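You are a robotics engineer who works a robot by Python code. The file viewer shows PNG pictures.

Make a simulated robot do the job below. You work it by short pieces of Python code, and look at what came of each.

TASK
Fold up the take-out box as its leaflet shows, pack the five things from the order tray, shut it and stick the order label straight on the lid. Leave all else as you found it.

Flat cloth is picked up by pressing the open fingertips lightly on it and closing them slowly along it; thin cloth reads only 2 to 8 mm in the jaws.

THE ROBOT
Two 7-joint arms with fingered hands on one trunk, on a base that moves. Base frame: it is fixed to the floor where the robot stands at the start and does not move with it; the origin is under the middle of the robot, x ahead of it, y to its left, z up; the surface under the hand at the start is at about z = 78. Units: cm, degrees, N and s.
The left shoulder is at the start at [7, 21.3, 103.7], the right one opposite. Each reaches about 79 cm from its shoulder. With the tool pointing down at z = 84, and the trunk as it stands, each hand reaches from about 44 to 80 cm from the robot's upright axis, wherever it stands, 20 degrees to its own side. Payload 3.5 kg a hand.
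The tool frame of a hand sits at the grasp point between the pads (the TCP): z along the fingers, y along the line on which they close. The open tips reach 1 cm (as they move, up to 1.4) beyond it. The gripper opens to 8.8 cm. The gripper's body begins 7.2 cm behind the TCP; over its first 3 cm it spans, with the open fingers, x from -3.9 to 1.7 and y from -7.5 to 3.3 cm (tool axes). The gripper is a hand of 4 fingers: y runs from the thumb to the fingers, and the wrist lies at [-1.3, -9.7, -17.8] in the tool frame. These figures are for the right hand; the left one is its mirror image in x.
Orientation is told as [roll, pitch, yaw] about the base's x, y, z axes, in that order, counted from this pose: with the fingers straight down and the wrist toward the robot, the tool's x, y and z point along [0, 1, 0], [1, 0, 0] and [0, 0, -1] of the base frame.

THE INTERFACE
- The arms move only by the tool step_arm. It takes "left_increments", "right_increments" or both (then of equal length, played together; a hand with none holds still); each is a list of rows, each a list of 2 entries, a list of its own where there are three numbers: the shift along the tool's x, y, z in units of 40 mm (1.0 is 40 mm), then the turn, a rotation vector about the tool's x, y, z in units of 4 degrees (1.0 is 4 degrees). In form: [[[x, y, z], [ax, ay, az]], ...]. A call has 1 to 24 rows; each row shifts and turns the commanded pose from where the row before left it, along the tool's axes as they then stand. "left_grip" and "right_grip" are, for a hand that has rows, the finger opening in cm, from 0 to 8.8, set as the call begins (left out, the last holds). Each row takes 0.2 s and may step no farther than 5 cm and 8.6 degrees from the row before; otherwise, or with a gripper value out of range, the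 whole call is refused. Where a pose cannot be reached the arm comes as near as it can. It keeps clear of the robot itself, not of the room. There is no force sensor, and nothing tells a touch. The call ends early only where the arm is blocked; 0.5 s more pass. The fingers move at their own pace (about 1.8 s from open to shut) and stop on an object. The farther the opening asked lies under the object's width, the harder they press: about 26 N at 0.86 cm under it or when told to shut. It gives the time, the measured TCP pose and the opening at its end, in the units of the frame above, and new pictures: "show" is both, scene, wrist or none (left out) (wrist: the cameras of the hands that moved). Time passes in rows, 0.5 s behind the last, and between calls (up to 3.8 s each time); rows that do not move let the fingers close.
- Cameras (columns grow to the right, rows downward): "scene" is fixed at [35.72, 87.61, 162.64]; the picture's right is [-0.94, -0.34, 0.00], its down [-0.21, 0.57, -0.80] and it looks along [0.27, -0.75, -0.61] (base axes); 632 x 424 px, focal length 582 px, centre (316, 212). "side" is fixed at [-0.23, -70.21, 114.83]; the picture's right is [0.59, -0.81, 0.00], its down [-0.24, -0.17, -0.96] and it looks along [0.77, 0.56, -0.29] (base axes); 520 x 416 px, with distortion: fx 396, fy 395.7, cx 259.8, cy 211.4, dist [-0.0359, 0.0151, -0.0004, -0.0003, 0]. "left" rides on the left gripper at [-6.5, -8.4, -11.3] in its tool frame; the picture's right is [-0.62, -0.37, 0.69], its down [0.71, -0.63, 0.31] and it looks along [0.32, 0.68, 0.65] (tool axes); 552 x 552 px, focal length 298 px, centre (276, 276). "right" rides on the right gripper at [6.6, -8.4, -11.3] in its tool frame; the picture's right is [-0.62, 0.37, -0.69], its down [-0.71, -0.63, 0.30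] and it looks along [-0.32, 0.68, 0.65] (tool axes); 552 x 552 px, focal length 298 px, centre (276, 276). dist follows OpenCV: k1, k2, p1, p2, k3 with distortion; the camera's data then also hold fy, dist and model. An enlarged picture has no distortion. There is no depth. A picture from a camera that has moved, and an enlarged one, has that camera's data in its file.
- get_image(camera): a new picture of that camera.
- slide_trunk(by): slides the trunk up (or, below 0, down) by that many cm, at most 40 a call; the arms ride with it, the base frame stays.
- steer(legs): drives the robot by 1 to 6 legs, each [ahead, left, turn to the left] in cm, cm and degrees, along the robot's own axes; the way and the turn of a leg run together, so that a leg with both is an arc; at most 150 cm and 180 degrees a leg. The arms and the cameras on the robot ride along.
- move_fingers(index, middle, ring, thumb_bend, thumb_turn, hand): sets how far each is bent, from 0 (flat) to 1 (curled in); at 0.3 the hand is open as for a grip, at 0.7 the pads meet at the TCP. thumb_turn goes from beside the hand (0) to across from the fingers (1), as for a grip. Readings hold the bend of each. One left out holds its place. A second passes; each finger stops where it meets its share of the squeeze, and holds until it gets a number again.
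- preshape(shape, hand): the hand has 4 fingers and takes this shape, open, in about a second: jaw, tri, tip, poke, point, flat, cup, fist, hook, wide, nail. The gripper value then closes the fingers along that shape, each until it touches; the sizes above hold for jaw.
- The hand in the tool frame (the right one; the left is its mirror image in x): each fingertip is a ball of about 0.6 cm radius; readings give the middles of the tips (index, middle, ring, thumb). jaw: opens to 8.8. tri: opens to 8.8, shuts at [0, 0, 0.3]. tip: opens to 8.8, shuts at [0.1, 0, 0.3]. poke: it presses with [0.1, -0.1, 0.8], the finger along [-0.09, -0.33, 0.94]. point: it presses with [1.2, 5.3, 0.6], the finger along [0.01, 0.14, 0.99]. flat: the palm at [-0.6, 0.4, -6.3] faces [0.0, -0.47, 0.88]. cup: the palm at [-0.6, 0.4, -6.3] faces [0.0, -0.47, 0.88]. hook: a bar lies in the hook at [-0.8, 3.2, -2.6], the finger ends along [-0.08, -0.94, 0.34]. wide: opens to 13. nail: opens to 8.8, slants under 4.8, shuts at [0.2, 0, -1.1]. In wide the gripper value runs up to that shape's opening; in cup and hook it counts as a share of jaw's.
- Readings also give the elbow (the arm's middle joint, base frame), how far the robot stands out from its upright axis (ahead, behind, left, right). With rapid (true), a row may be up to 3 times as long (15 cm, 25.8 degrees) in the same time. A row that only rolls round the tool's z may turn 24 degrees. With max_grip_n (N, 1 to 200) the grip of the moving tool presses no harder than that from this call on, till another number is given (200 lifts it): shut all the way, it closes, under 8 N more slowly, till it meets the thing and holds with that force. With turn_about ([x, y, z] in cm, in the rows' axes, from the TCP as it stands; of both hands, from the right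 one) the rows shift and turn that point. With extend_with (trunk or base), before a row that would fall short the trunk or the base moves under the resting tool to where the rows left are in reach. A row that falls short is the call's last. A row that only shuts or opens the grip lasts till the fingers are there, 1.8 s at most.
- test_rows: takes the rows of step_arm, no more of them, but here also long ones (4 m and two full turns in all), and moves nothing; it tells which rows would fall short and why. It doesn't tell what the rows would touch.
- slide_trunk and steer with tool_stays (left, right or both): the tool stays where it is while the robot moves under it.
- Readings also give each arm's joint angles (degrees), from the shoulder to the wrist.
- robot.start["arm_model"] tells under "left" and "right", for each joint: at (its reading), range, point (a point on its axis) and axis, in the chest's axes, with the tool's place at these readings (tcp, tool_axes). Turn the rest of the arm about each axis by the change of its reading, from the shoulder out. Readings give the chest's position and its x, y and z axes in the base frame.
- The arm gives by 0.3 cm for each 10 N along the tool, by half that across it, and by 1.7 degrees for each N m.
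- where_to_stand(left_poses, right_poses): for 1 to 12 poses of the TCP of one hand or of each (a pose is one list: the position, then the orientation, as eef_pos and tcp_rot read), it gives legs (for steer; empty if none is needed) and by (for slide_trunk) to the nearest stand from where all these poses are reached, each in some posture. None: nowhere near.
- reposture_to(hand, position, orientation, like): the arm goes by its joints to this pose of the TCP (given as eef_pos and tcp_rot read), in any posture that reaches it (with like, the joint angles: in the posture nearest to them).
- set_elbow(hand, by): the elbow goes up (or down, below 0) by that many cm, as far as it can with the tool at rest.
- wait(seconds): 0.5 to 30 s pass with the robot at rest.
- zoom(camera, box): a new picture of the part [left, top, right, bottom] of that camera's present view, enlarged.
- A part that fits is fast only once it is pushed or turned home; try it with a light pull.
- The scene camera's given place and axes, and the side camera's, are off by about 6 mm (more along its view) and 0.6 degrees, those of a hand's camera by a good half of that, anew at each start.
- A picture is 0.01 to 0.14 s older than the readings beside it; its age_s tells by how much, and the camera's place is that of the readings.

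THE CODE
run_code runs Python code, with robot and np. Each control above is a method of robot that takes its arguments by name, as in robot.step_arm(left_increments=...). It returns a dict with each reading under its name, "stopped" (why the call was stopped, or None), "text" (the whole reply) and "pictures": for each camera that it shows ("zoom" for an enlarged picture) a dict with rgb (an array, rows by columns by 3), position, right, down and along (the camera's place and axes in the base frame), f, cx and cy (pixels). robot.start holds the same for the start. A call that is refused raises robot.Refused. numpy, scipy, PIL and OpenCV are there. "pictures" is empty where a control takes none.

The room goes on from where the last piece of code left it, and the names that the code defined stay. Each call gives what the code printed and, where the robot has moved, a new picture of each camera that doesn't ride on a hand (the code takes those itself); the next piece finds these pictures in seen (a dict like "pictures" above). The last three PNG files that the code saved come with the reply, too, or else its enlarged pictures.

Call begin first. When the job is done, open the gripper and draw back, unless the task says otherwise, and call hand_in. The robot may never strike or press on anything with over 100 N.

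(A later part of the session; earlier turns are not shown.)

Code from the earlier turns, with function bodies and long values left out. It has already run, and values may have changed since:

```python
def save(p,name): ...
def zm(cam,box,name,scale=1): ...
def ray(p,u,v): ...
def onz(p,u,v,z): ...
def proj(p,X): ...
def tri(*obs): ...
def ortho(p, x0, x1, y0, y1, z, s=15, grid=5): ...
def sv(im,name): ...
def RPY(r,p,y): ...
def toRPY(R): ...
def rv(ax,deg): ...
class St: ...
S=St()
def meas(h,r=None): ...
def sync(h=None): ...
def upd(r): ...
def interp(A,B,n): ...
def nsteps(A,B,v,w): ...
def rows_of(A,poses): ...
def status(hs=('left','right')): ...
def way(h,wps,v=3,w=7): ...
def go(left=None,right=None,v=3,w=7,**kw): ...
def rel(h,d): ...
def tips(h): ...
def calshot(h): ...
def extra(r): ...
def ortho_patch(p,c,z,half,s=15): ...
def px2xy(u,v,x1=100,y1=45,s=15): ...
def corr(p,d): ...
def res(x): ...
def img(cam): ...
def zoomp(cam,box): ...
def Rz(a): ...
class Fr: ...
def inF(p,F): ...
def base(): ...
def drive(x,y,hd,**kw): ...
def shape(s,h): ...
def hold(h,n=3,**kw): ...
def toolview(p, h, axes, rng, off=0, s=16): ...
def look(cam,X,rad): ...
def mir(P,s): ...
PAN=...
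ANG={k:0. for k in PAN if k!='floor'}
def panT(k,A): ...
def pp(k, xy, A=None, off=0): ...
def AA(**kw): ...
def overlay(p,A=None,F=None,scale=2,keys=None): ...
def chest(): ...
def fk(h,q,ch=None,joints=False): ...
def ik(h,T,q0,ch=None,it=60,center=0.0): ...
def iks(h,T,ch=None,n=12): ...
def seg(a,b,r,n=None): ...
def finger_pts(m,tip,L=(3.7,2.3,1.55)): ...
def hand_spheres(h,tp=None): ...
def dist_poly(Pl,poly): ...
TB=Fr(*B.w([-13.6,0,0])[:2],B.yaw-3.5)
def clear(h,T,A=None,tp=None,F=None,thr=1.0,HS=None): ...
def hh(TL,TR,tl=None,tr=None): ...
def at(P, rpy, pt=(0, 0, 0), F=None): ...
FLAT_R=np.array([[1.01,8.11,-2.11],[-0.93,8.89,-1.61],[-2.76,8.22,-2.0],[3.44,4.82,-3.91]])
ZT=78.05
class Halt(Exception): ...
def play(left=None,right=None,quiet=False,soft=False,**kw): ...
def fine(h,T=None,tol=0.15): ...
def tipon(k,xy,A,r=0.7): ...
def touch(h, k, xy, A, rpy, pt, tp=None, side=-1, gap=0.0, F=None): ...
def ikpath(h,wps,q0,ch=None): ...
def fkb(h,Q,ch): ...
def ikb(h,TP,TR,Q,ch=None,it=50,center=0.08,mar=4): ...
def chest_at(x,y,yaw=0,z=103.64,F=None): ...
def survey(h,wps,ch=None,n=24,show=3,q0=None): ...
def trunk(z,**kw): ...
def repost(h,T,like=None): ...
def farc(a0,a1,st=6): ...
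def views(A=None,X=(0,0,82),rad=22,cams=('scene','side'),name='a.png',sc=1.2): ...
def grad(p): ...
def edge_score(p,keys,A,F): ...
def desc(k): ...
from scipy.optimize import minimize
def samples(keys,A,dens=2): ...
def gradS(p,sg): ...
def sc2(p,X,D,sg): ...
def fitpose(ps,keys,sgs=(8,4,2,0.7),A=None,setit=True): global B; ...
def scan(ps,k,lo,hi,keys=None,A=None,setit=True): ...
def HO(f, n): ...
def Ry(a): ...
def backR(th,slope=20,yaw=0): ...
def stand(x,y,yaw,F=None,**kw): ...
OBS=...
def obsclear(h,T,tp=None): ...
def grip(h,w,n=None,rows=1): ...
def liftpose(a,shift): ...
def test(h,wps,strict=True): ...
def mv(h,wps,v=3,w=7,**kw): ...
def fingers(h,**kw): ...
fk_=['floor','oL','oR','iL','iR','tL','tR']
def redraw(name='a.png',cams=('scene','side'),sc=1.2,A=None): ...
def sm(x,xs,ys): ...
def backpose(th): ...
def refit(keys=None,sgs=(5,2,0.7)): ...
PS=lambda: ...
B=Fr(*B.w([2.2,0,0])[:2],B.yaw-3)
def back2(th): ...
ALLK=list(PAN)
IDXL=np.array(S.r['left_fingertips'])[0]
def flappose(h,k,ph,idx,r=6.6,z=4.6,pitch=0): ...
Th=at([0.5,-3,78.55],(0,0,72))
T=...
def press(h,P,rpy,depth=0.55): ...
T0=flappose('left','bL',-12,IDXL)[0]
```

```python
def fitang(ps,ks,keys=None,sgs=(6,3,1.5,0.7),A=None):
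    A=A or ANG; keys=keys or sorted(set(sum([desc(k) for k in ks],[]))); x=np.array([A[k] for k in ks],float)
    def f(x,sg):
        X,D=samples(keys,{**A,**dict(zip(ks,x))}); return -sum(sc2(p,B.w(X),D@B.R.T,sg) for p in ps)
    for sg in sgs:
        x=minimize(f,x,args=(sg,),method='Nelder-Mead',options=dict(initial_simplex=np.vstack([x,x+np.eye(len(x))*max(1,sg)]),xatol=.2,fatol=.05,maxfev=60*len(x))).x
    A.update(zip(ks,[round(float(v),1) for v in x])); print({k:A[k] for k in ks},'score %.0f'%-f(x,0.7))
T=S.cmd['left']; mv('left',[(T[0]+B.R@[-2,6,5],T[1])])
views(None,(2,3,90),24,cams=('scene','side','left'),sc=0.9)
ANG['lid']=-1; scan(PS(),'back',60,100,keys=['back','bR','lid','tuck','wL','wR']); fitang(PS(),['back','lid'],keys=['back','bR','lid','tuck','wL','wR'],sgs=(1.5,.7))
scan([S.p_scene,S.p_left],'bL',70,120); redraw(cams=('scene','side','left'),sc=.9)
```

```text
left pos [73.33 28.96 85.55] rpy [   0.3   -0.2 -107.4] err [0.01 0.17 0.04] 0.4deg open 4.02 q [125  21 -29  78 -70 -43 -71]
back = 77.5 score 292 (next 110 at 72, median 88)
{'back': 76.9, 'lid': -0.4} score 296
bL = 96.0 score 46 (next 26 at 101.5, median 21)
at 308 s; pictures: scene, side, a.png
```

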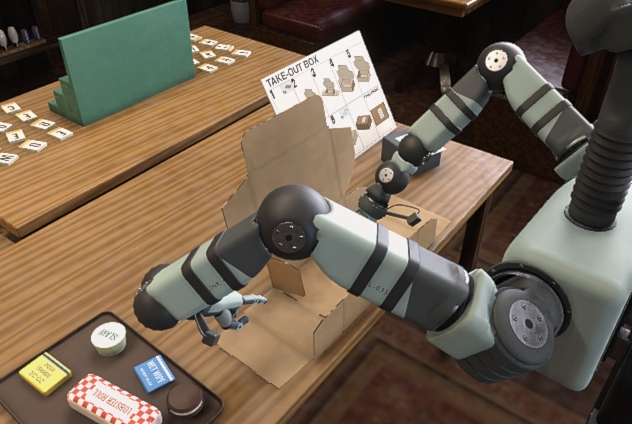

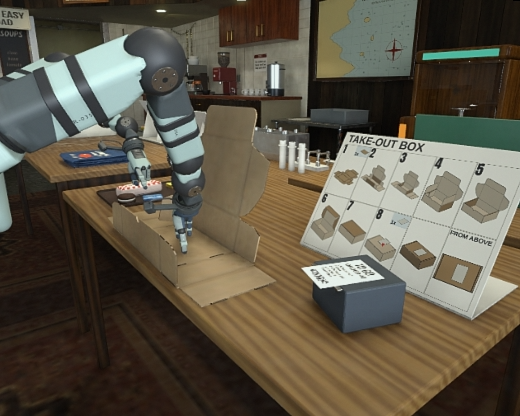

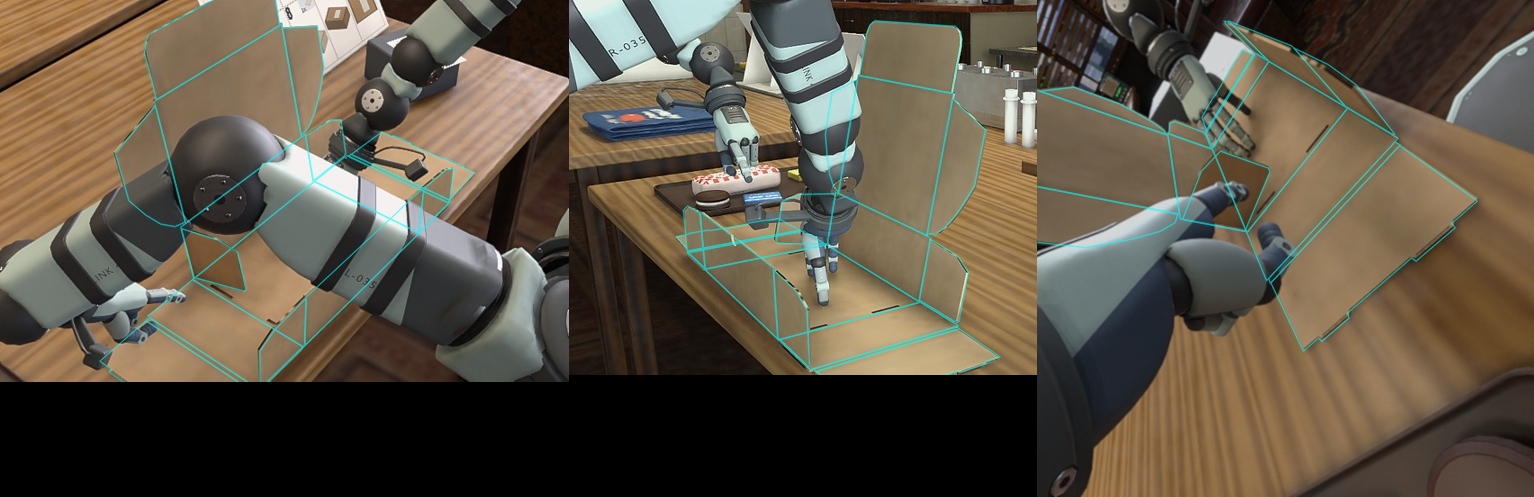

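```python
def flappose(h,k,ph,idx,r=6.6,z=3.0,pitch=0):
    s=1 if k[1]=='L' else -1; A=AA(**{k:ph}); x=(9.05+z)*(1 if k[0]=='b' else -1)
    yaw=-s*(sm(ph,[0,70,130],[94,88,75]) if k[0]=='b' else sm(ph,[0,70,130],[78,84,88]))
    return touch(h,k,(x,s*(13.1+r)),A,(0,pitch,yaw),idx),A
for ph in (-12,60,90,105,124):
    T,A=flappose('left','fL',ph,IDXL); print(ph,clear('left',T,A,thr=1))
T0=flappose('left','fL',-12,IDXL)[0]
mv('left',[(T0[0]+B.R@[2,6,7],T0[1]),(T0[0]+B.R@[0,5,0],T0[1])]); fine('left'); mv('left',[T0],v=1.5)
mv('left',[flappose('left','fL',ph,IDXL)[0] for ph in np.linspace(-4,124,20)],v=1.5)
mv('left',[flappose('left','fL',ph,IDXL)[0] for ph in np.arange(118,55,-8)],v=1.5)
T=S.cmd['left']; mv('left',[(T[0]+B.R@[0,6,6],T[1])])
C3=('scene','side','left')
views(None,(-2,6,83),17,cams=C3,sc=0.9); refit(fk_); scan(PS()+[S.p_left],'front',65,105,keys=['front','fR']); scan([S.p_scene,S.p_left],'fL',60,120); scan(PS(),'back',60,100,keys=['back','bR','lid','tuck','wL','wR']); redraw(cams=C3,sc=.9)
```

```text
-12 {('index', 'fL'): 0.02, ('index_tip', 'fL'): 0.22}
60 {('index', 'fL'): 0.19, ('index_tip', 'fL'): 0.03}
90 {('index', 'fL'): 0.2, ('index_tip', 'fL'): 0.01}
105 {('index', 'fL'): 0.19, ('index_tip', 'fL'): 0.01}
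124 {('index', 'fL'): 0.17, ('index_tip', 'fL'): 0.02}
left pos [60.52 34.71 78.78] rpy [  0.3   0.  -96.8] err [ 0.2  -0.17 -0.31] 0.3deg open 4.02 q [ 125   18  -47  116  -66  -23 -102]
left pos [58.5  30.26 79.16] rpy [ -0.1  -0.2 -96.7] err [-0.21  0.12  0.07] 0.3deg open 4.02 q [ 127   11  -43  124  -65  -18 -102]
left pos [64.57 18.32 79.15] rpy [  -0.2   -0.2 -106.3] err [-0.15  0.05  0.2 ] 0.3deg open 3.71 q [124   1 -25 105 -60 -19 -81]
left pos [65.83 24.61 79.01] rpy [   0.1   -0.1 -101.9] err [-0.16 -0.1   0.06] 0.3deg open 3.99 q [124   9 -31 104 -62 -22 -85]
left pos [67.76 30.55 85.06] rpy [   0.1   -0.1 -101.9] err [-0.17  0.16  0.11] 0.3deg open 3.99 q [131  15 -39  99 -68 -34 -82]
pose shift [-0.13 -0.08] yaw 0.03 -> [60.97  0.22] -18.84 score 384
front = 83.0 score 270 (next 173 at 67, median 152)
fL = 81.0 score 67 (next 45 at 86.5, median 28)
back = 76.5 score 70 (next 67 at 84, median 54)
at 324 s; pictures: scene, side, a.png
```

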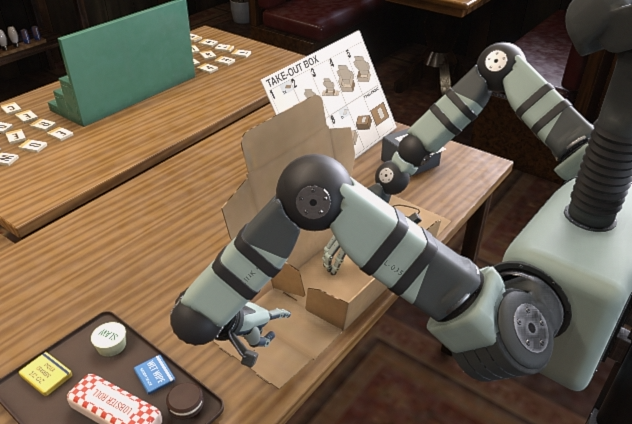

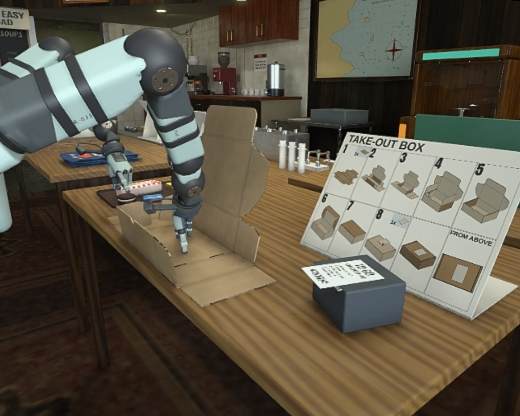

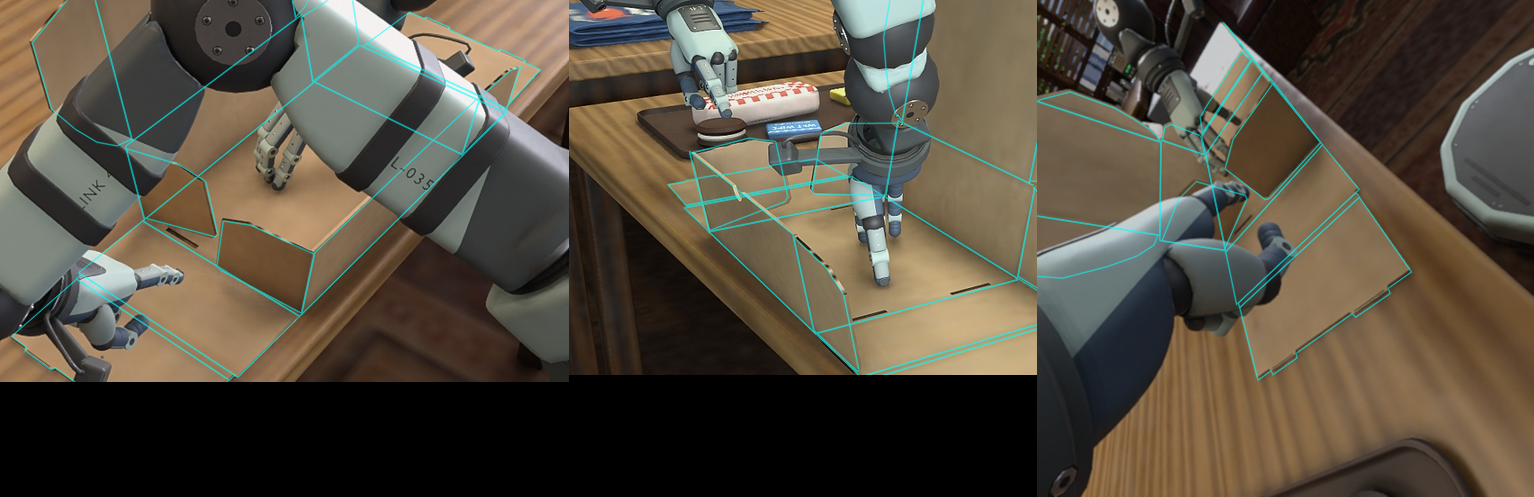

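```python
ANG['back']=77
go(right=rel('right',[0,0,2]),v=1,quiet=True)
mv('right',[at([0.5,-3,92],(0,0,72)),at([0,-24,93],(0,0,88))])
mv('left',[at([-1,20,94],(0,0,-80))])
shape('jaw','left'); shape('point','right'); fingers('right',index=0)
IDXR=np.array(S.r['right_fingertips'])[0]
print({k:v for k,v in clear('left',at([0.5,0,78.6],(0,0,-72)),AA(bR=125,fR=125),thr=2).items() if k[1] not in('floor','table')})
pD1=zoomp('side',[285,240,415,345]); pD2=zoomp('scene',[365,115,465,185])
sv(np.hstack([pD1['rgb'][:417],pD2['rgb'][:417]]),'a.png'); print(pD1['rgb'].shape,pD2['rgb'].shape)
```

```text
right pos [ 53.54 -22.36  92.98] rpy [-0.1 -0.2 69.4] err [ 0.33  0.14 -0.02] 0.3deg open 8.19 q [ 148   39   11  100    2  -54 -100]
left pos [66.32 19.48 94.27] rpy [  0.1  -0.1 -98.7] err [-0.16  0.01  0.27] 0.2deg open 3.99 q [146   1 -30 106 -67 -32 -63]
right [0.15, 1.0, 1.0, 0.98, 0.88] [[0.91, 6.82, -0.89], [-0.87, -0.59, -4.8], [-2.09, -0.84, -5.25], [1.51, 2.55, -2.3]]
{}
(417, 520, 3) (424, 632, 3)
at 340 s; pictures: scene, side, a.png
```

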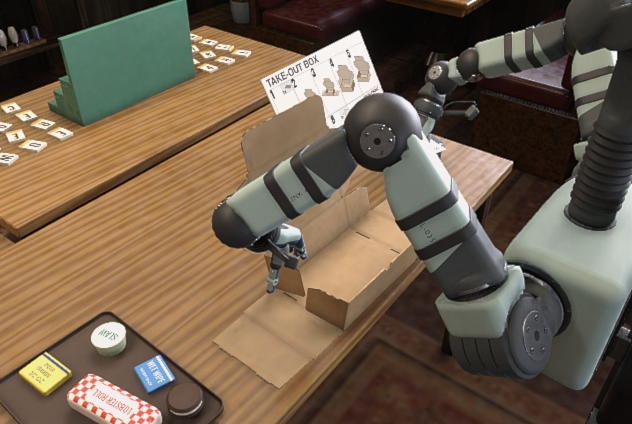

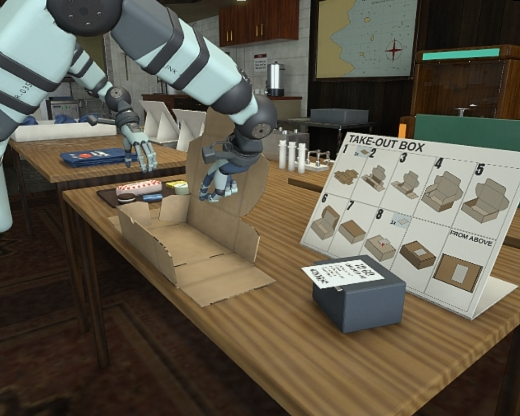

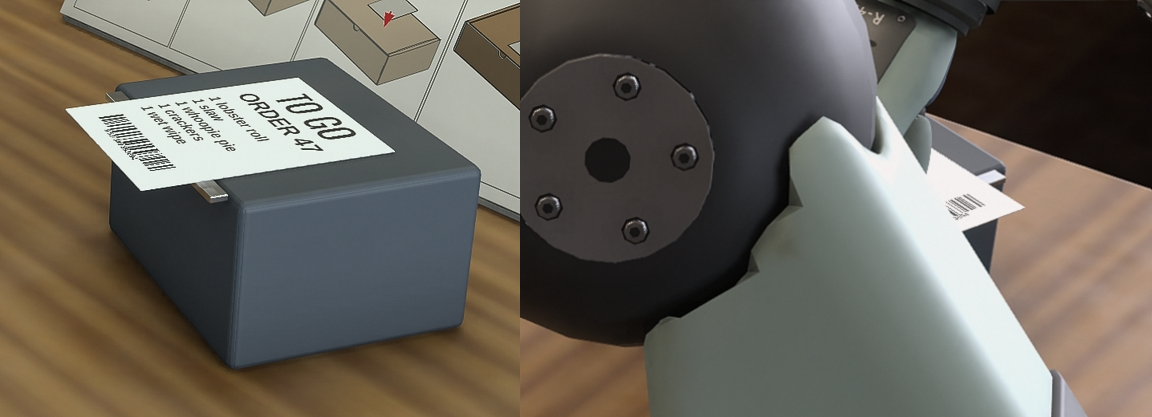

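```python
X,e=tri((pD1,141,191),(pD2,504,208)); print(X,B.l(X),e); ZLAB=X[2]
LAB=np.array([onz(pD1,u,v,ZLAB) for u,v in [(65.5,108.5),(141,191),(395.5,152),(299.5,77.5)]]); print(LAB,B.l(LAB),np.linalg.norm(LAB-np.roll(LAB,1,0),axis=1))
DB=np.array([onz(pD1,u,v,ZT) for u,v in [(109,228),(232,368),(463,326)]]); print(B.l(DB))
cD=(DB[0]+DB[2])/2; OBS+=[('disp',np.r_[cD[:2],ZLAB],7.5),('label',np.r_[LAB[:2].mean(0)[:2],ZLAB],4)]
fingers('right',index=0); IDXR=np.array(S.r['right_fingertips'])[0]
for k in ('bR','fR'):
  for ph in (-12,90,124):
    T,A=flappose('right',k,ph,IDXR); print(k,ph,obsclear('right',T),obsclear('right',(T[0]+B.R@[0,-3.5,0],T[1])),clear('right',T,A,thr=1))
```

```text
[ 49.05 -45.89  85.32] [  3.61 -47.49  85.32] [0.0, 0.0]
[[ 53.76 -39.75  85.32]
 [ 49.06 -45.89  85.32]
 [ 58.16 -52.79  85.32]
 [ 62.87 -46.72  85.32]] [[  6.09 -40.15  85.32]
 [  3.62 -47.49  85.32]
 [ 14.46 -51.07  85.32]
 [ 16.96 -43.81  85.32]] [11.46  7.74 11.42  7.68]
[[  9.56 -39.56  78.05]
 [  6.11 -50.55  78.05]
 [ 16.14 -54.    78.05]]
right [0.0, 1.0, 1.0, 0.98, 0.88] [[0.96, 7.96, -1.93], [-0.87, -0.59, -4.8], [-2.09, -0.84, -5.25], [1.51, 2.55, -2.3]]
bR -12 (4.6, 'disp') (2.7, 'disp') {('index', 'bR'): 0.02}
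bR 90 (10.7, 'label') (7.9, 'label') {('index', 'bR'): 0.14, ('index_tip', 'bR'): 0.0}
bR 124 (13.9, 'label') (11.0, 'label') {('index', 'bR'): 0.19, ('index_tip', 'bR'): 0.0}
fR -12 (13.8, 'label') (12.3, 'label') {('index', 'fR'): 0.01, ('index_tip', 'fR'): 0.65}
fR 90 (11.5, 'label') (8.9, 'label') {('index', 'fR'): 0.14, ('index_tip', 'fR'): 0.0}
fR 124 (14.4, 'label') (11.8, 'label') {('index', 'fR'): 0.15, ('index_tip', 'fR'): 0.0}
at 342 s; pictures: scene, side
```

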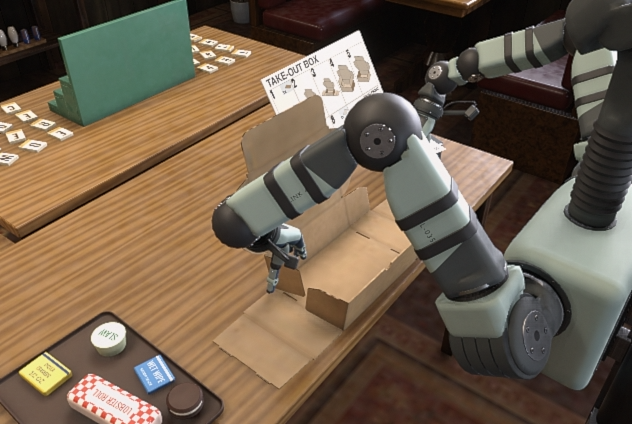

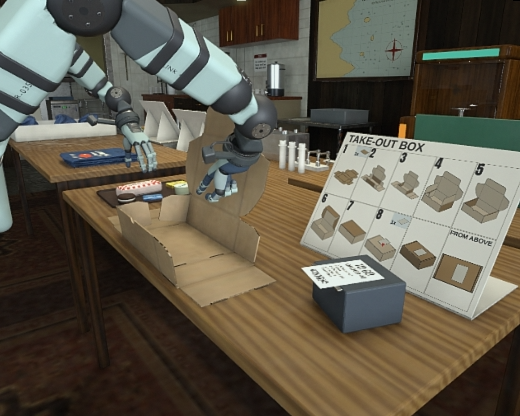

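```python
mv('left',[at([0.5,1,92],(0,0,-72))]); press('left',(0.5,1),(0,0,-72))
def flappose(h,k,ph,idx,z=2.8,pitch=0,back=False):
    s=1 if k[1]=='L' else -1; par='back' if k[0]=='b' else 'front'
    A=AA(**{k:ph,par:sm(ph,[0,60],[ANG[par],89]) if not back else 87}); x=(9.05+z)*(1 if k[0]=='b' else -1)
    r=sm(ph,[70,125],[6.2,7.0]) if not back else 7.0
    yaw=-s*(sm(ph,[0,70,130],[94,88,75]) if k[0]=='b' else sm(ph,[0,70,130],[78,84,88]))
    return touch(h,k,(x,s*(13.1+r)),A,(0,pitch,yaw),idx),A
T0=flappose('right','bR',-12,IDXR)[0]
w=[(T0[0]+B.R@[-5,-5,7],T0[1]),(T0[0]+B.R@[0,-3.8,1],T0[1])]
for T in w: print(obsclear('right',T),clear('right',T))
mv('right',w); fine('right'); mv('right',[T0],v=1.5)
mv('right',[flappose('right','bR',ph,IDXR)[0] for ph in np.linspace(-4,125,20)],v=1.5)
C3=('scene','side','right')
views(AA(bR=122),(2,-8,83),17,cams=C3,sc=0.9,name='b.png')
mv('right',[flappose('right','bR',ph,IDXR,back=True)[0] for ph in np.arange(118,55,-8)],v=1.5)
T=S.cmd['right']; mv('right',[(T[0]+B.R@[-3,-5,7],T[1])])
views(None,(2,-8,85),19,cams=C3,sc=0.9); refit(fk_); scan(PS()+[S.p_right],'back',60,100,keys=['back','lid','tuck','wL','wR']); scan([S.p_side,S.p_right],'bR',60,120); redraw(cams=C3,sc=.9)
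```

```text
left pos [61.52  0.77 92.19] rpy [ -0.3   0.  -91. ] err [-0.24 -0.23  0.19] 0.3deg open 8.25 q [148 -11   3 107 -42 -15 -42]
left pos [61.7   0.95 79.19] rpy [  0.6  -0.6 -90.4] err [-0.06 -0.05  0.55] 1.0deg open 8.18 q [128 -10   4 105 -35   0 -53]
(5.1, 'disp') {}
(3.5, 'disp') {}
right pos [ 64.79 -33.28  78.98] rpy [-0.3 -0.1 75.1] err [ 0.26 -0.09 -0.28] 0.3deg open 3.93 q [  85   22   36   11   -1  -90 -114]
right pos [ 65.45 -29.44  78.3 ] rpy [-0.1 -0.2 75.2] err [-0.31  0.15  0.04] 0.2deg open 3.93 q [  96   26   31   38   -2  -74 -110]
right pos [ 56.82 -17.15  79.03] rpy [-0.3 -0.3 57.5] err [-0.33 -0.06 -0.1 ] 0.5deg open 3.83 q [121  41  28 103   8 -24 -99]
right pos [ 56.49 -24.85  79.23] rpy [-0.4 -0.4 69.9] err [-0.32 -0.04 -0.09] 0.6deg open 4.08 q [ 120   40   21   86    5  -46 -113]
right pos [ 51.86 -28.49  86.23] rpy [-0.4 -0.4 69.7] err [-0.5   0.08 -0.09] 0.6deg open 4.08 q [ 138   46   12   93   11  -54 -117]
pose shift [0.   0.03] yaw -0.09 -> [60.98  0.24] -18.93 score 344
back = 83.5 score 240 (next 140 at 90.5, median 99)
bR = 84.0 score 60 (next 34 at 77.5, median 19)
at 364 s; pictures: scene, side, b.png, a.png
```

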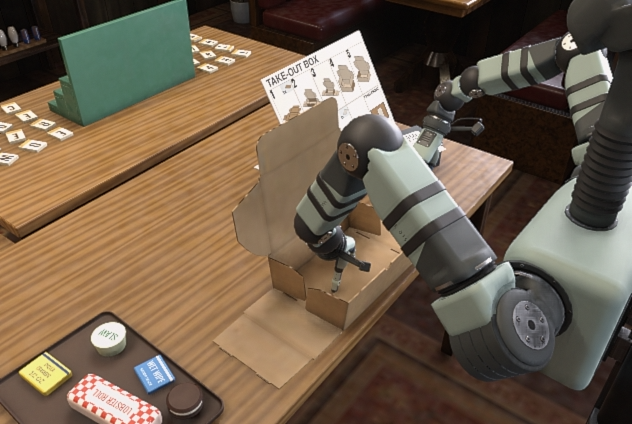

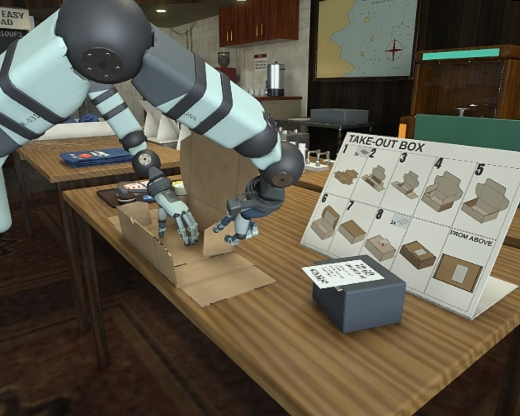

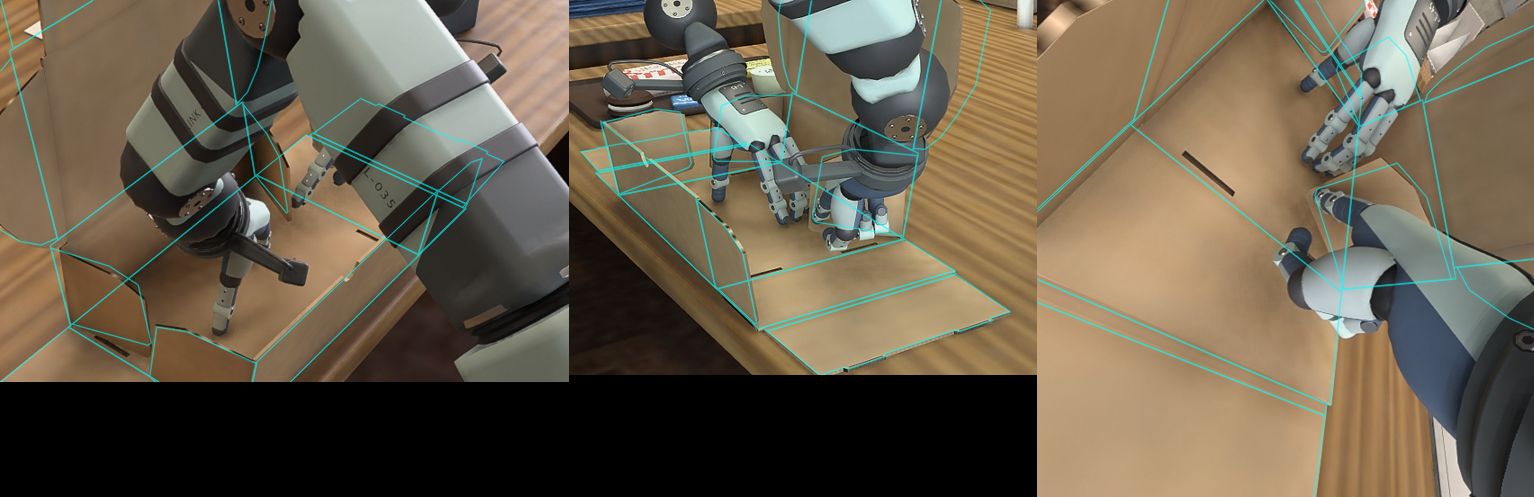

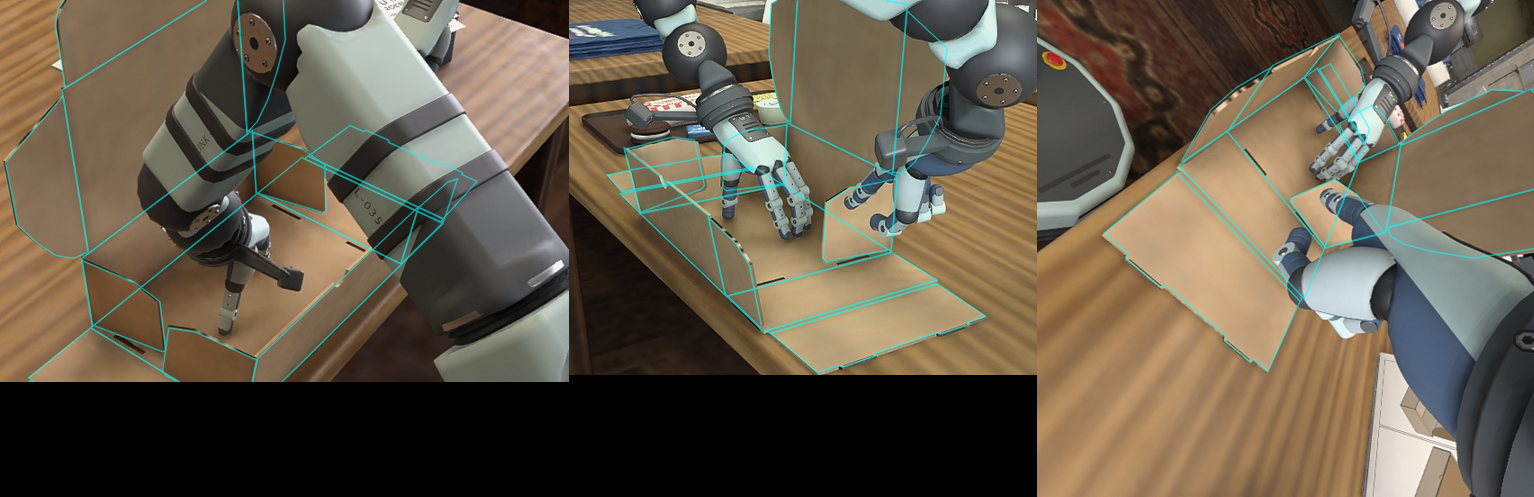

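```python
sync('right')
for ph in (-12,60,90,105,125):
    T,A=flappose('right','fR',ph,IDXR); print(ph,clear('right',T,A,thr=1))
T0=flappose('right','fR',-12,IDXR)[0]
mv('right',[(T0[0]+B.R@[2,-6,7],T0[1]),(T0[0]+B.R@[0,-5,0.5],T0[1])]); fine('right'); mv('right',[T0],v=1.5)
mv('right',[flappose('right','fR',ph,IDXR)[0] for ph in np.linspace(-4,126,20)],v=1.5)
mv('right',[flappose('right','fR',ph,IDXR,back=True)[0] for ph in np.arange(118,55,-8)],v=1.5)
T=S.cmd['right']; mv('right',[(T[0]+B.R@[0,-6,8],T[1])])
views(None,(-2,-6,83),19,cams=C3,sc=0.9); refit(fk_); scan(PS()+[S.p_right],'front',65,100,keys=['front','fL']); scan([S.p_side,S.p_right],'fR',60,120); redraw(cams=C3,sc=.9)
```

```text
-12 {('index', 'fR'): 0.01, ('index_tip', 'fR'): 0.7}
60 {('index', 'fR'): 0.17, ('index_tip', 'fR'): 0.03}
90 {('index', 'fR'): 0.15, ('index_tip', 'fR'): -0.02}
105 {('index', 'fR'): 0.19, ('index_tip', 'fR'): 0.03}
125 {('index', 'fR'): 0.13, ('index_tip', 'fR'): -0.02, ('palm', 'bR'): 0.75, ('ring', 'bR'): 0.89}
right pos [ 38.94 -26.14  79.25] rpy [ 0.2  0.1 59.4] err [ 0.31 -0.36  0.07] 0.4deg open 4.08 q [ 157   54  -21  120    3  -32 -122]
right pos [ 40.22 -20.88  78.57] rpy [-0.4  0.1 59.3] err [-0.03  0.17 -0.11] 0.5deg open 4.08 q [ 152   53  -13  128    3  -22 -117]
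right pos [ 52.86 -15.43  79.04] rpy [-0.1 -0.2 68.8] err [-0.22  0.29 -0.09] 0.2deg open 4.07 q [ 128   35   16  109   -2  -28 -103]
right pos [ 49.53 -22.22  79.52] rpy [-0.3 -0.1 64.7] err [-0.11  0.19  0.2 ] 0.4deg open 3.96 q [ 134   44    6  108    0  -33 -110]
right pos [ 47.6  -28.02  87.35] rpy [-0.3 -0.1 64.7] err [-0.09  0.07  0.03] 0.4deg open 3.96 q [ 152   46   -3  105    4  -49 -111]
pose shift [-0.   -0.04] yaw -0.03 -> [60.96  0.21] -18.96 score 393
front = 88.5 score 288 (next 172 at 94, median 158)
fR = 90.0 score 75 (next 55 at 84.5, median 39)
at 380 s; pictures: scene, side, a.png
```

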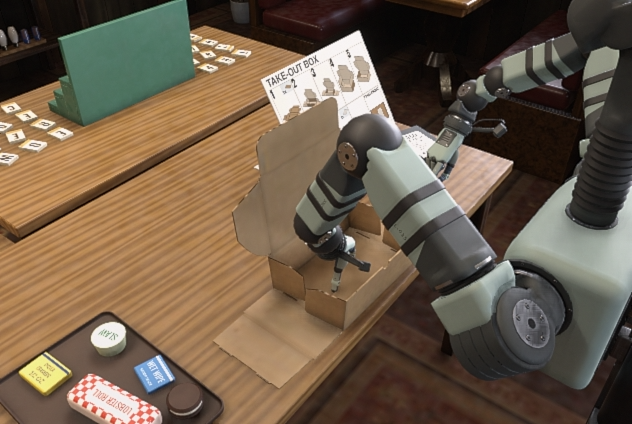

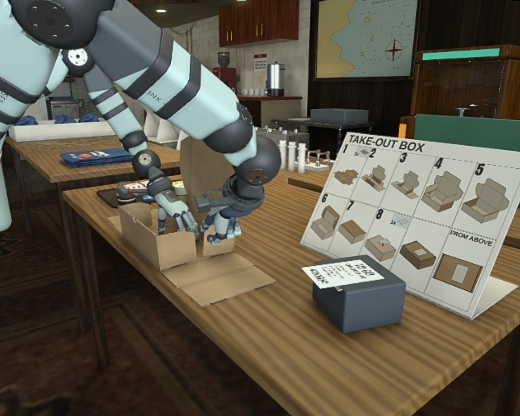

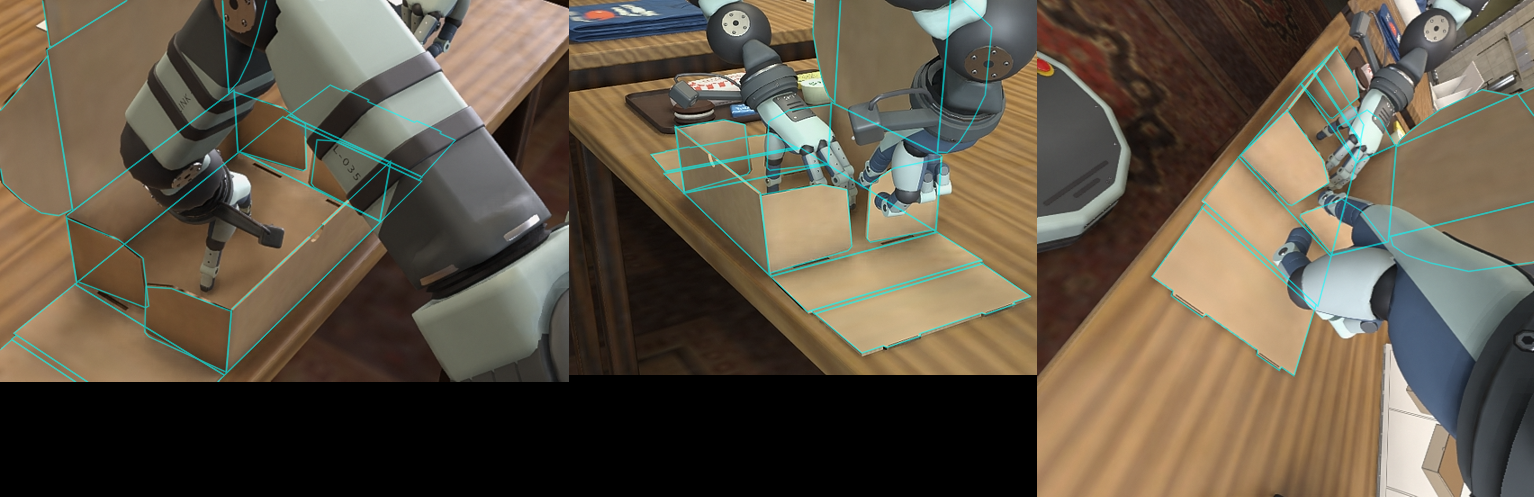

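```python
print('box in table frame',TB.l(B.o),B.yaw-TB.yaw)
Bn=Fr(*TB.w([5.2,TB.l(B.o)[1],0])[:2],TB.yaw)
mv('right',[rel('right',[0,0,4])])
P,R=S.cmd['left']; mv('left',[(Bn.w(B.l(P)),Bn.R@B.R.T@R)],v=0.6,w=1)
Bo=B; B=Bn
views(None,(-2,-6,83),19,cams=C3,sc=0.9); fitpose(PS()+[S.p_right],ALLK,sgs=(10,5,2,.7)); redraw(cams=C3,sc=.9); print('box in table frame',TB.l(B.o),B.yaw-TB.yaw)
```

```text
box in table frame [11.06 -0.75  0.  ] -2.191145639110296
right pos [ 47.51 -28.04  91.32] rpy [-0.3 -0.1 64.7] err [-0.18  0.05  0.  ] 0.4deg open 3.96 q [ 158   45   -3  104    7  -54 -109]
left pos [56.1   2.56 79.22] rpy [  0.6  -1.4 -88.2] err [-0.02 -0.16  0.58] 1.6deg open 7.63 q [132  -9   9 120 -31  11 -56]
pose shift [5.88 0.  ] yaw -2.09 -> [60.98  0.2 ] -18.86 score 1331
box in table frame [11.08 -0.75  0.  ] -2.0878247145067874
at 386 s; pictures: scene, side, a.png
```

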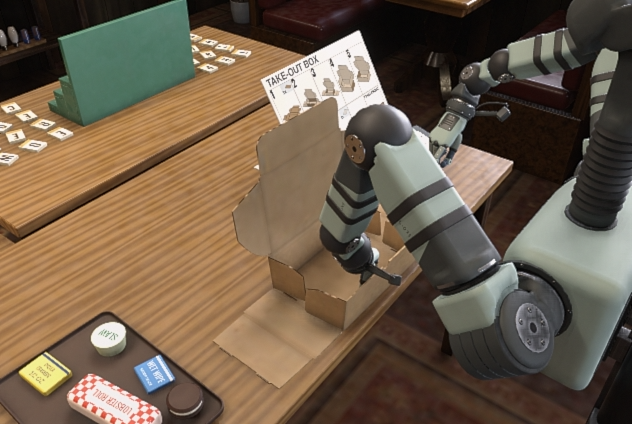

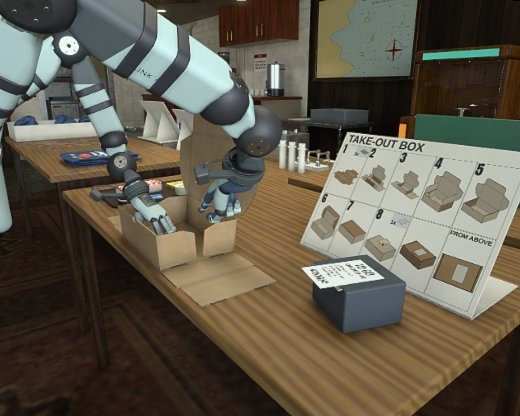

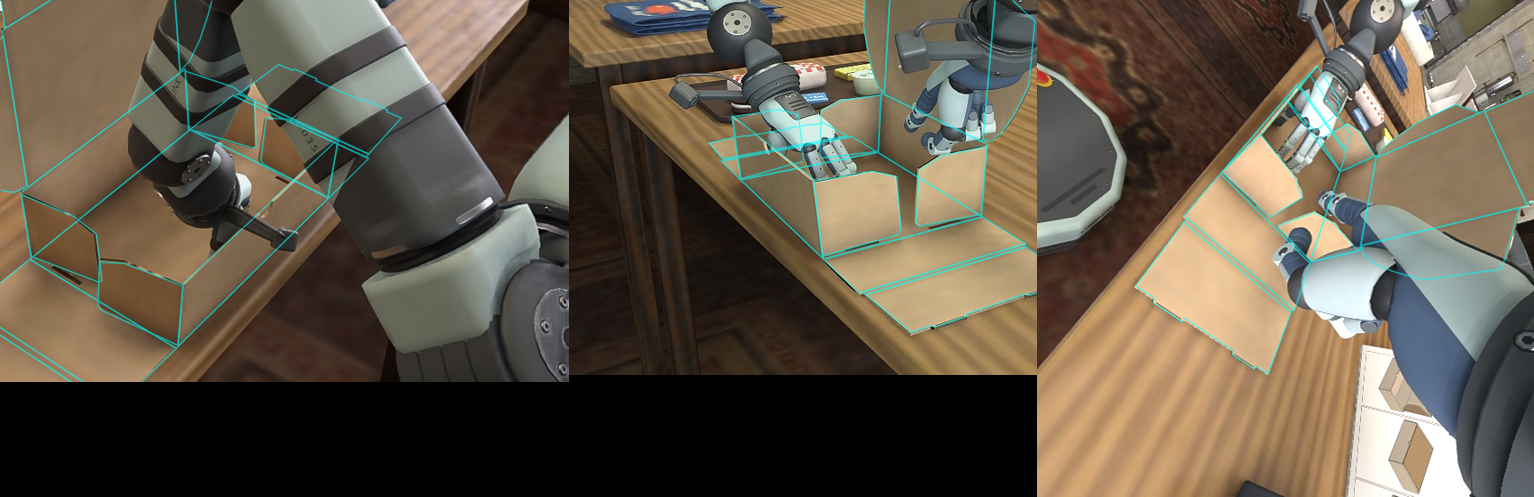

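```python
go(left=rel('left',[0,0,1.5]),v=1,quiet=True)
mv('left',[at([-1,2,82],(0,0,-70)),at([0,2,93],(0,0,-70))])
stand(-61,0,0)
mv('left',[at([-9.2,3,94],(0,0,0))],left_grip=5); fine('left')
mv('left',[at([-9.2,3,84],(0,0,0))],v=1.5); grip('left',0,10)
Bn=Fr(*TB.w([5.2,TB.l(B.o)[1],0])[:2],TB.yaw)
P,R=S.cmd['left']; Tn=(Bn.w(B.l(P)),Bn.R@B.R.T@R)
mv('left',[(P+[0,0,0.8],R),(Tn[0]+[0,0,0.8],Tn[1]),(Tn[0]+Bn.R@[0.3,0,0],Tn[1])],v=0.7,w=1)
grip('left',5); mv('left',[rel('left',[0,0,9])])
B=Bn; C3=('scene','side','left')
views(None,(-2,0,85),24,cams=C3,sc=0.9); fitpose(PS(),ALLK,sgs=(10,5,2,.7)); scan(PS()+[S.p_left],'front',70,100); scan(PS(),'back',70,100); redraw(cams=C3,sc=.9); print('box in table frame',TB.l(B.o),B.yaw-TB.yaw)
```

```text
left pos [61.28  2.08 93.14] rpy [  0.   -0.3 -88.7] err [-0.35 -0.02  0.14] 0.3deg open 8.73 q [151  -3   9 111 -32 -16 -45]
base [  3.1   19.65 -18.5 ] None []
left pos [53.31  6.01 93.93] rpy [ -0.2   0.1 -18.9] err [ 0.07 -0.01 -0.07] 0.2deg open 4.96 q [153 -10  29 108  22  -9  18]
left pos [53.27  5.97 84.  ] rpy [ -0.1   0.  -19.1] err [ 0.03 -0.05  0.  ] 0.3deg open 4.96 q [137 -11  30 108  27   6  19]
left opening 0.01 [[-0.46, 0.3, 0.26], [0.85, 0.19, 0.3], [2.34, 0.22, 0.08], [-0.01, -1.0, 0.34]]
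left pos [47.55  7.32 83.99] rpy [  0.2   0.2 -16.7] err [-0.14 -0.02 -0.01] 0.3deg open 0.01 q [140 -11  39 119  37  10  30]
left opening 5.03 [[-0.53, 3.14, 0.44], [0.89, 3.12, 0.4], [2.25, 3.14, -0.03], [-0.02, -3.21, 0.33]]
left pos [47.36  7.27 92.84] rpy [  0.2   0.2 -16.7] err [-0.33 -0.07 -0.16] 0.3deg open 5.01 q [153  -4  43 119  38  -4  25]
pose shift [-0.17  1.12] yaw 6.87 -> [55.51  3.02] -9.90 score 1129
front = 90.0 score 362 (next 258 at 74, median 229)
back = 83.5 score 355 (next 175 at 89, median 156)
box in table frame [5.03 0.37 0.  ] 6.866909422111664
at 403 s; pictures: scene, side, a.png
```

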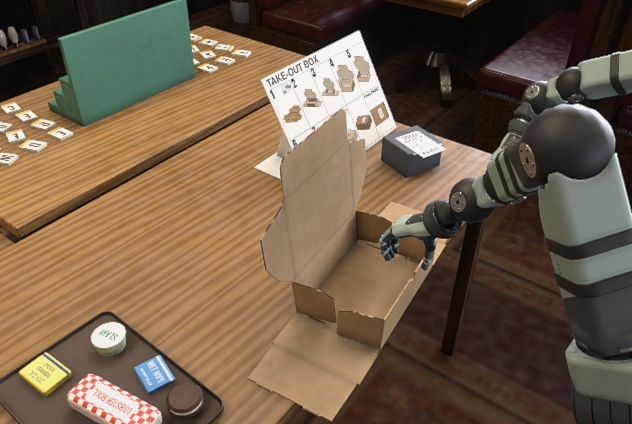

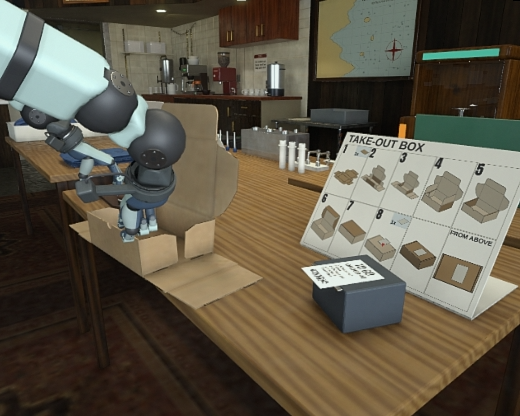

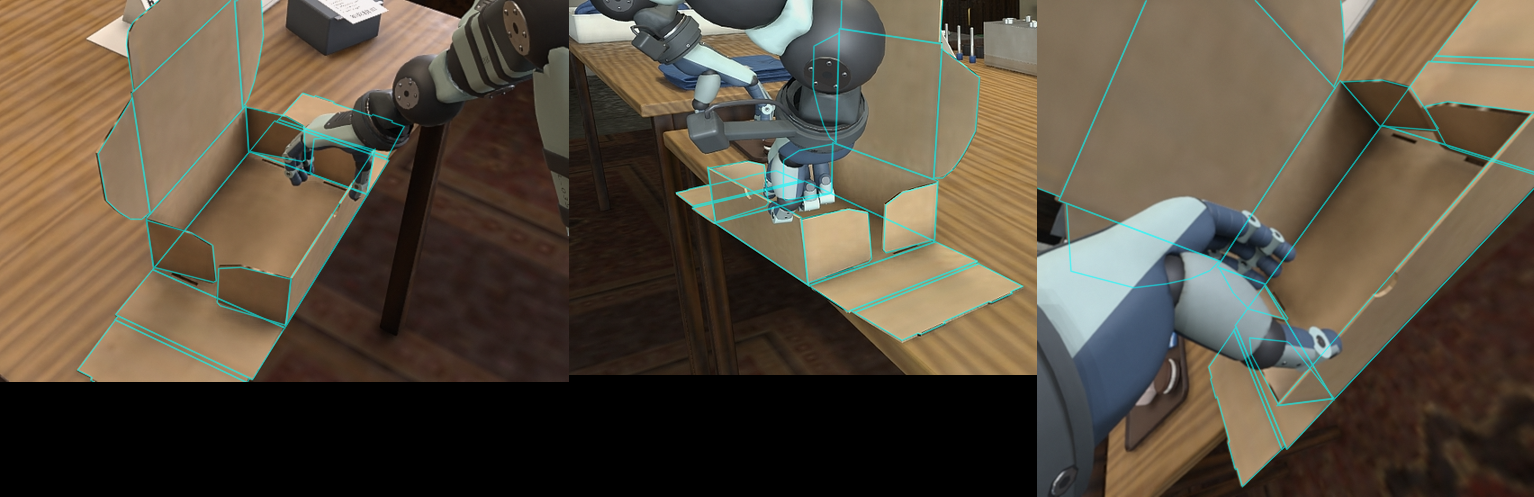

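```python
print(B.l(np.r_[base()[:2],0]),base()[2]-B.yaw)
mv('left',[at([-8,22,96],(0,0,-60))])
shape('flat','left'); shape('jaw','right')
FLAT_L=np.array(S.r['left_fingertips'])
def SA(s,th,fold,**kw): return AA(**{'o'+s:th,'t'+s:fold/2,'i'+s:fold/2},**kw)
def sidepose(h,th,fold,x,pitch,tp,ri=5.4):
    s='L' if h=='left' else 'R'; sg=1 if s=='L' else -1; A=SA(s,th,fold)
    return touch(h,'i'+s,(x,sg*(22.37+ri)),A,(0,pitch,-sg*88),tp[1],tp),A
Th=at([1.8,-4.5,78.6],(0,0,84))
print({k:v for k,v in clear('right',Th,thr=2).items() if k[1] not in('floor','table')})
L0=[]
for th in (-8,0,15,30,45,60,75,90):
    T,A=sidepose('left',th,sm(th,[0,25,90],[0,16,28]),-6.6,sm(th,[0,45,90],[-24,-24,-12]),FLAT_L); L0.append(T); print(th,B.l(T[0]+T[1]@FLAT_L[1]),obsclear('left',T),clear('left',T,A,thr=0.8),hh(T,Th))
print(test('left',[(L0[0][0]+B.R@[-2,6,10],L0[0][1]),(L0[0][0]+B.R@[-2,6,0],L0[0][1])]+L0,False))
```

```text
[-54.48   7.37   0.  ] -8.596909422111665
left pos [51.34 26.17 96.18] rpy [ -0.3  -0.4 -69.9] err [-0.07  0.1   0.18] 0.5deg open 5.01 q [167  43  11 122  14 -25 -67]
{}
-8 [-6.6  27.18 72.97] (14.3, 'pie') {('index', 'iL'): 0.17, ('ring', 'iL'): -0.01} 27.2
0 [-6.6  27.77 75.6 ] (14.4, 'pie') {('index', 'iL'): 0.12, ('ring', 'iL'): -0.0} 27.3
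15 [-6.6  27.41 81.79] (15.0, 'pie') {('index', 'iL'): -0.01, ('index_tip', 'iL'): 0.65, ('middle', 'iL'): 0.48, ('middle_tip', 'iL'): 0.4, ('ring', 'iL'): -0.02, ('ring_tip', 'iL'): 0.62} 26.6
30 [-6.6  25.31 86.21] (16.3, 'pie') {('index', 'iL'): 0.48, ('index_tip', 'iL'): 0.57, ('middle', 'iL'): 0.26, ('middle_tip', 'iL'): 0.0, ('ring', 'iL'): 0.5, ('ring_tip', 'iL'): 0.54} 25.2
45 [-6.6  22.58 89.18] (17.7, 'pie') {('index_tip', 'iL'): 0.76, ('middle', 'iL'): 0.38, ('middle_tip', 'iL'): 0.0, ('ring_tip', 'iL'): 0.74} 23.3
60 [-6.6  19.14 91.28] (20.1, 'pie') {('middle', 'iL'): 0.45, ('middle_tip', 'iL'): 0.0} 21.0
75 [-6.6  15.27 92.32] (22.4, 'pie') {('middle', 'iL'): 0.49, ('middle_tip', 'iL'): 0.0} 18.4
90 [-6.6  11.27 92.25] (24.6, 'pie') {('middle', 'iL'): 0.5, ('middle_tip', 'iL'): 0.0} 15.3
True
at 409 s; pictures: scene, side
```

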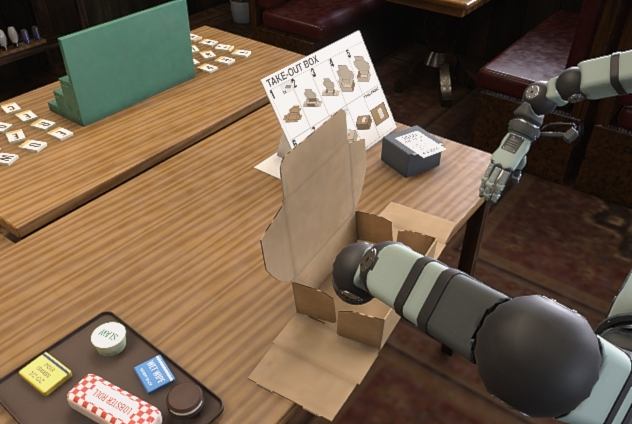

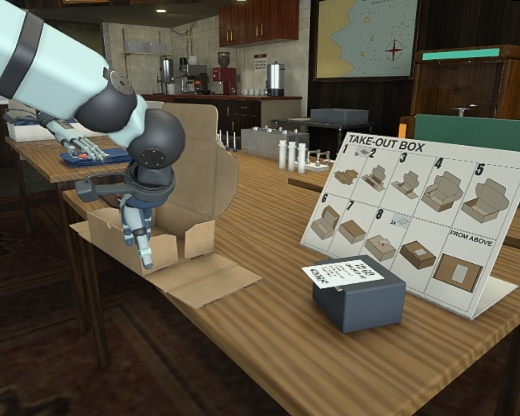

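```python
mv('right',[at([1.8,-4.5,93],(0,0,84))]); press('right',(1.8,-4.5),(0,0,84),0.6)
def ph0(th,h='left',tp=None,x=-6.4): return sidepose(h,th,sm(th,[0,25,90],[0,16,28]),x,sm(th,[0,45,90],[-24,-24,-12]),FLAT_L if h=='left' else FLAT_R)
T0=ph0(-3)[0]
w=[(T0[0]+B.R@[-2,6,12],T0[1]),(T0[0]+B.R@[-1.5,5.5,0],T0[1])]
for T in w+[T0]: print(clear('left',T,thr=1.5))
mv('left',w); fine('left'); mv('left',[T0],v=1.5)
mv('left',[ph0(t)[0] for t in np.arange(0,46,3.75)],v=1.5); status(['right'])
ANG.update(oL=45,tL=9,iL=9); C3=('scene','side','right')
views(None,(-2,14,85),19,cams=C3,sc=0.9); PA=lambda:[S.__dict__['p_'+c] for c in C3]
FIXK=['floor','front','back','lid','tuck','wL','wR','oR','iR']
fitpose(PS(),FIXK,sgs=(5,2,.7)); fitang(PA(),['oL','tL','iL']); redraw(cams=C3,sc=.9)
```

```text
right pos [56.52 -1.5  93.18] rpy [ 0.1 -0.1 73.7] err [0.02 0.22 0.18] 0.4deg open 8.35 q [121  11  36  65  -2 -57 -80]
right pos [56.38 -1.6  79.21] rpy [-0.5 -0.3 74.3] err [-0.12  0.12  0.65] 0.6deg open 8.26 q [106   8  31  63  -7 -46 -86]
{}
{}
{('index', 'iL'): 0.98, ('ring', 'iL'): 0.84}
left pos [53.45 44.41 69.71] rpy [  0.1 -24.  -97.8] err [-0.1  -0.1   0.21] 0.2deg open 8.05 q [  85   69   34   66  -25  -69 -115]
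left pos [54.11 38.85 69.35] rpy [  0.  -24.2 -97.6] err [ 0.03  0.01 -0.15] 0.4deg open 8.05 q [  88   64   32   72  -24  -60 -114]
left pos [53.42 33.75 83.98] rpy [  0.  -24.2 -97.6] err [ 0.2  -0.14 -0.16] 0.4deg open 8.05 q [ 136   68   11   98   -1  -54 -114]
right pos [56.34 -1.56 79.2 ] rpy [-0.5 -0.5 74.3] err [-0.16  0.16  0.64] 0.7deg open 8.52 q [105   9  34  63  -4 -46 -90]
pose shift [-0.11  0.03] yaw -0.01 -> [55.4   3.07] -9.92 score 551
{'oL': 60.4, 'tL': -47.2, 'iL': 38.6} score 280
at 426 s; pictures: scene, side, a.png
```

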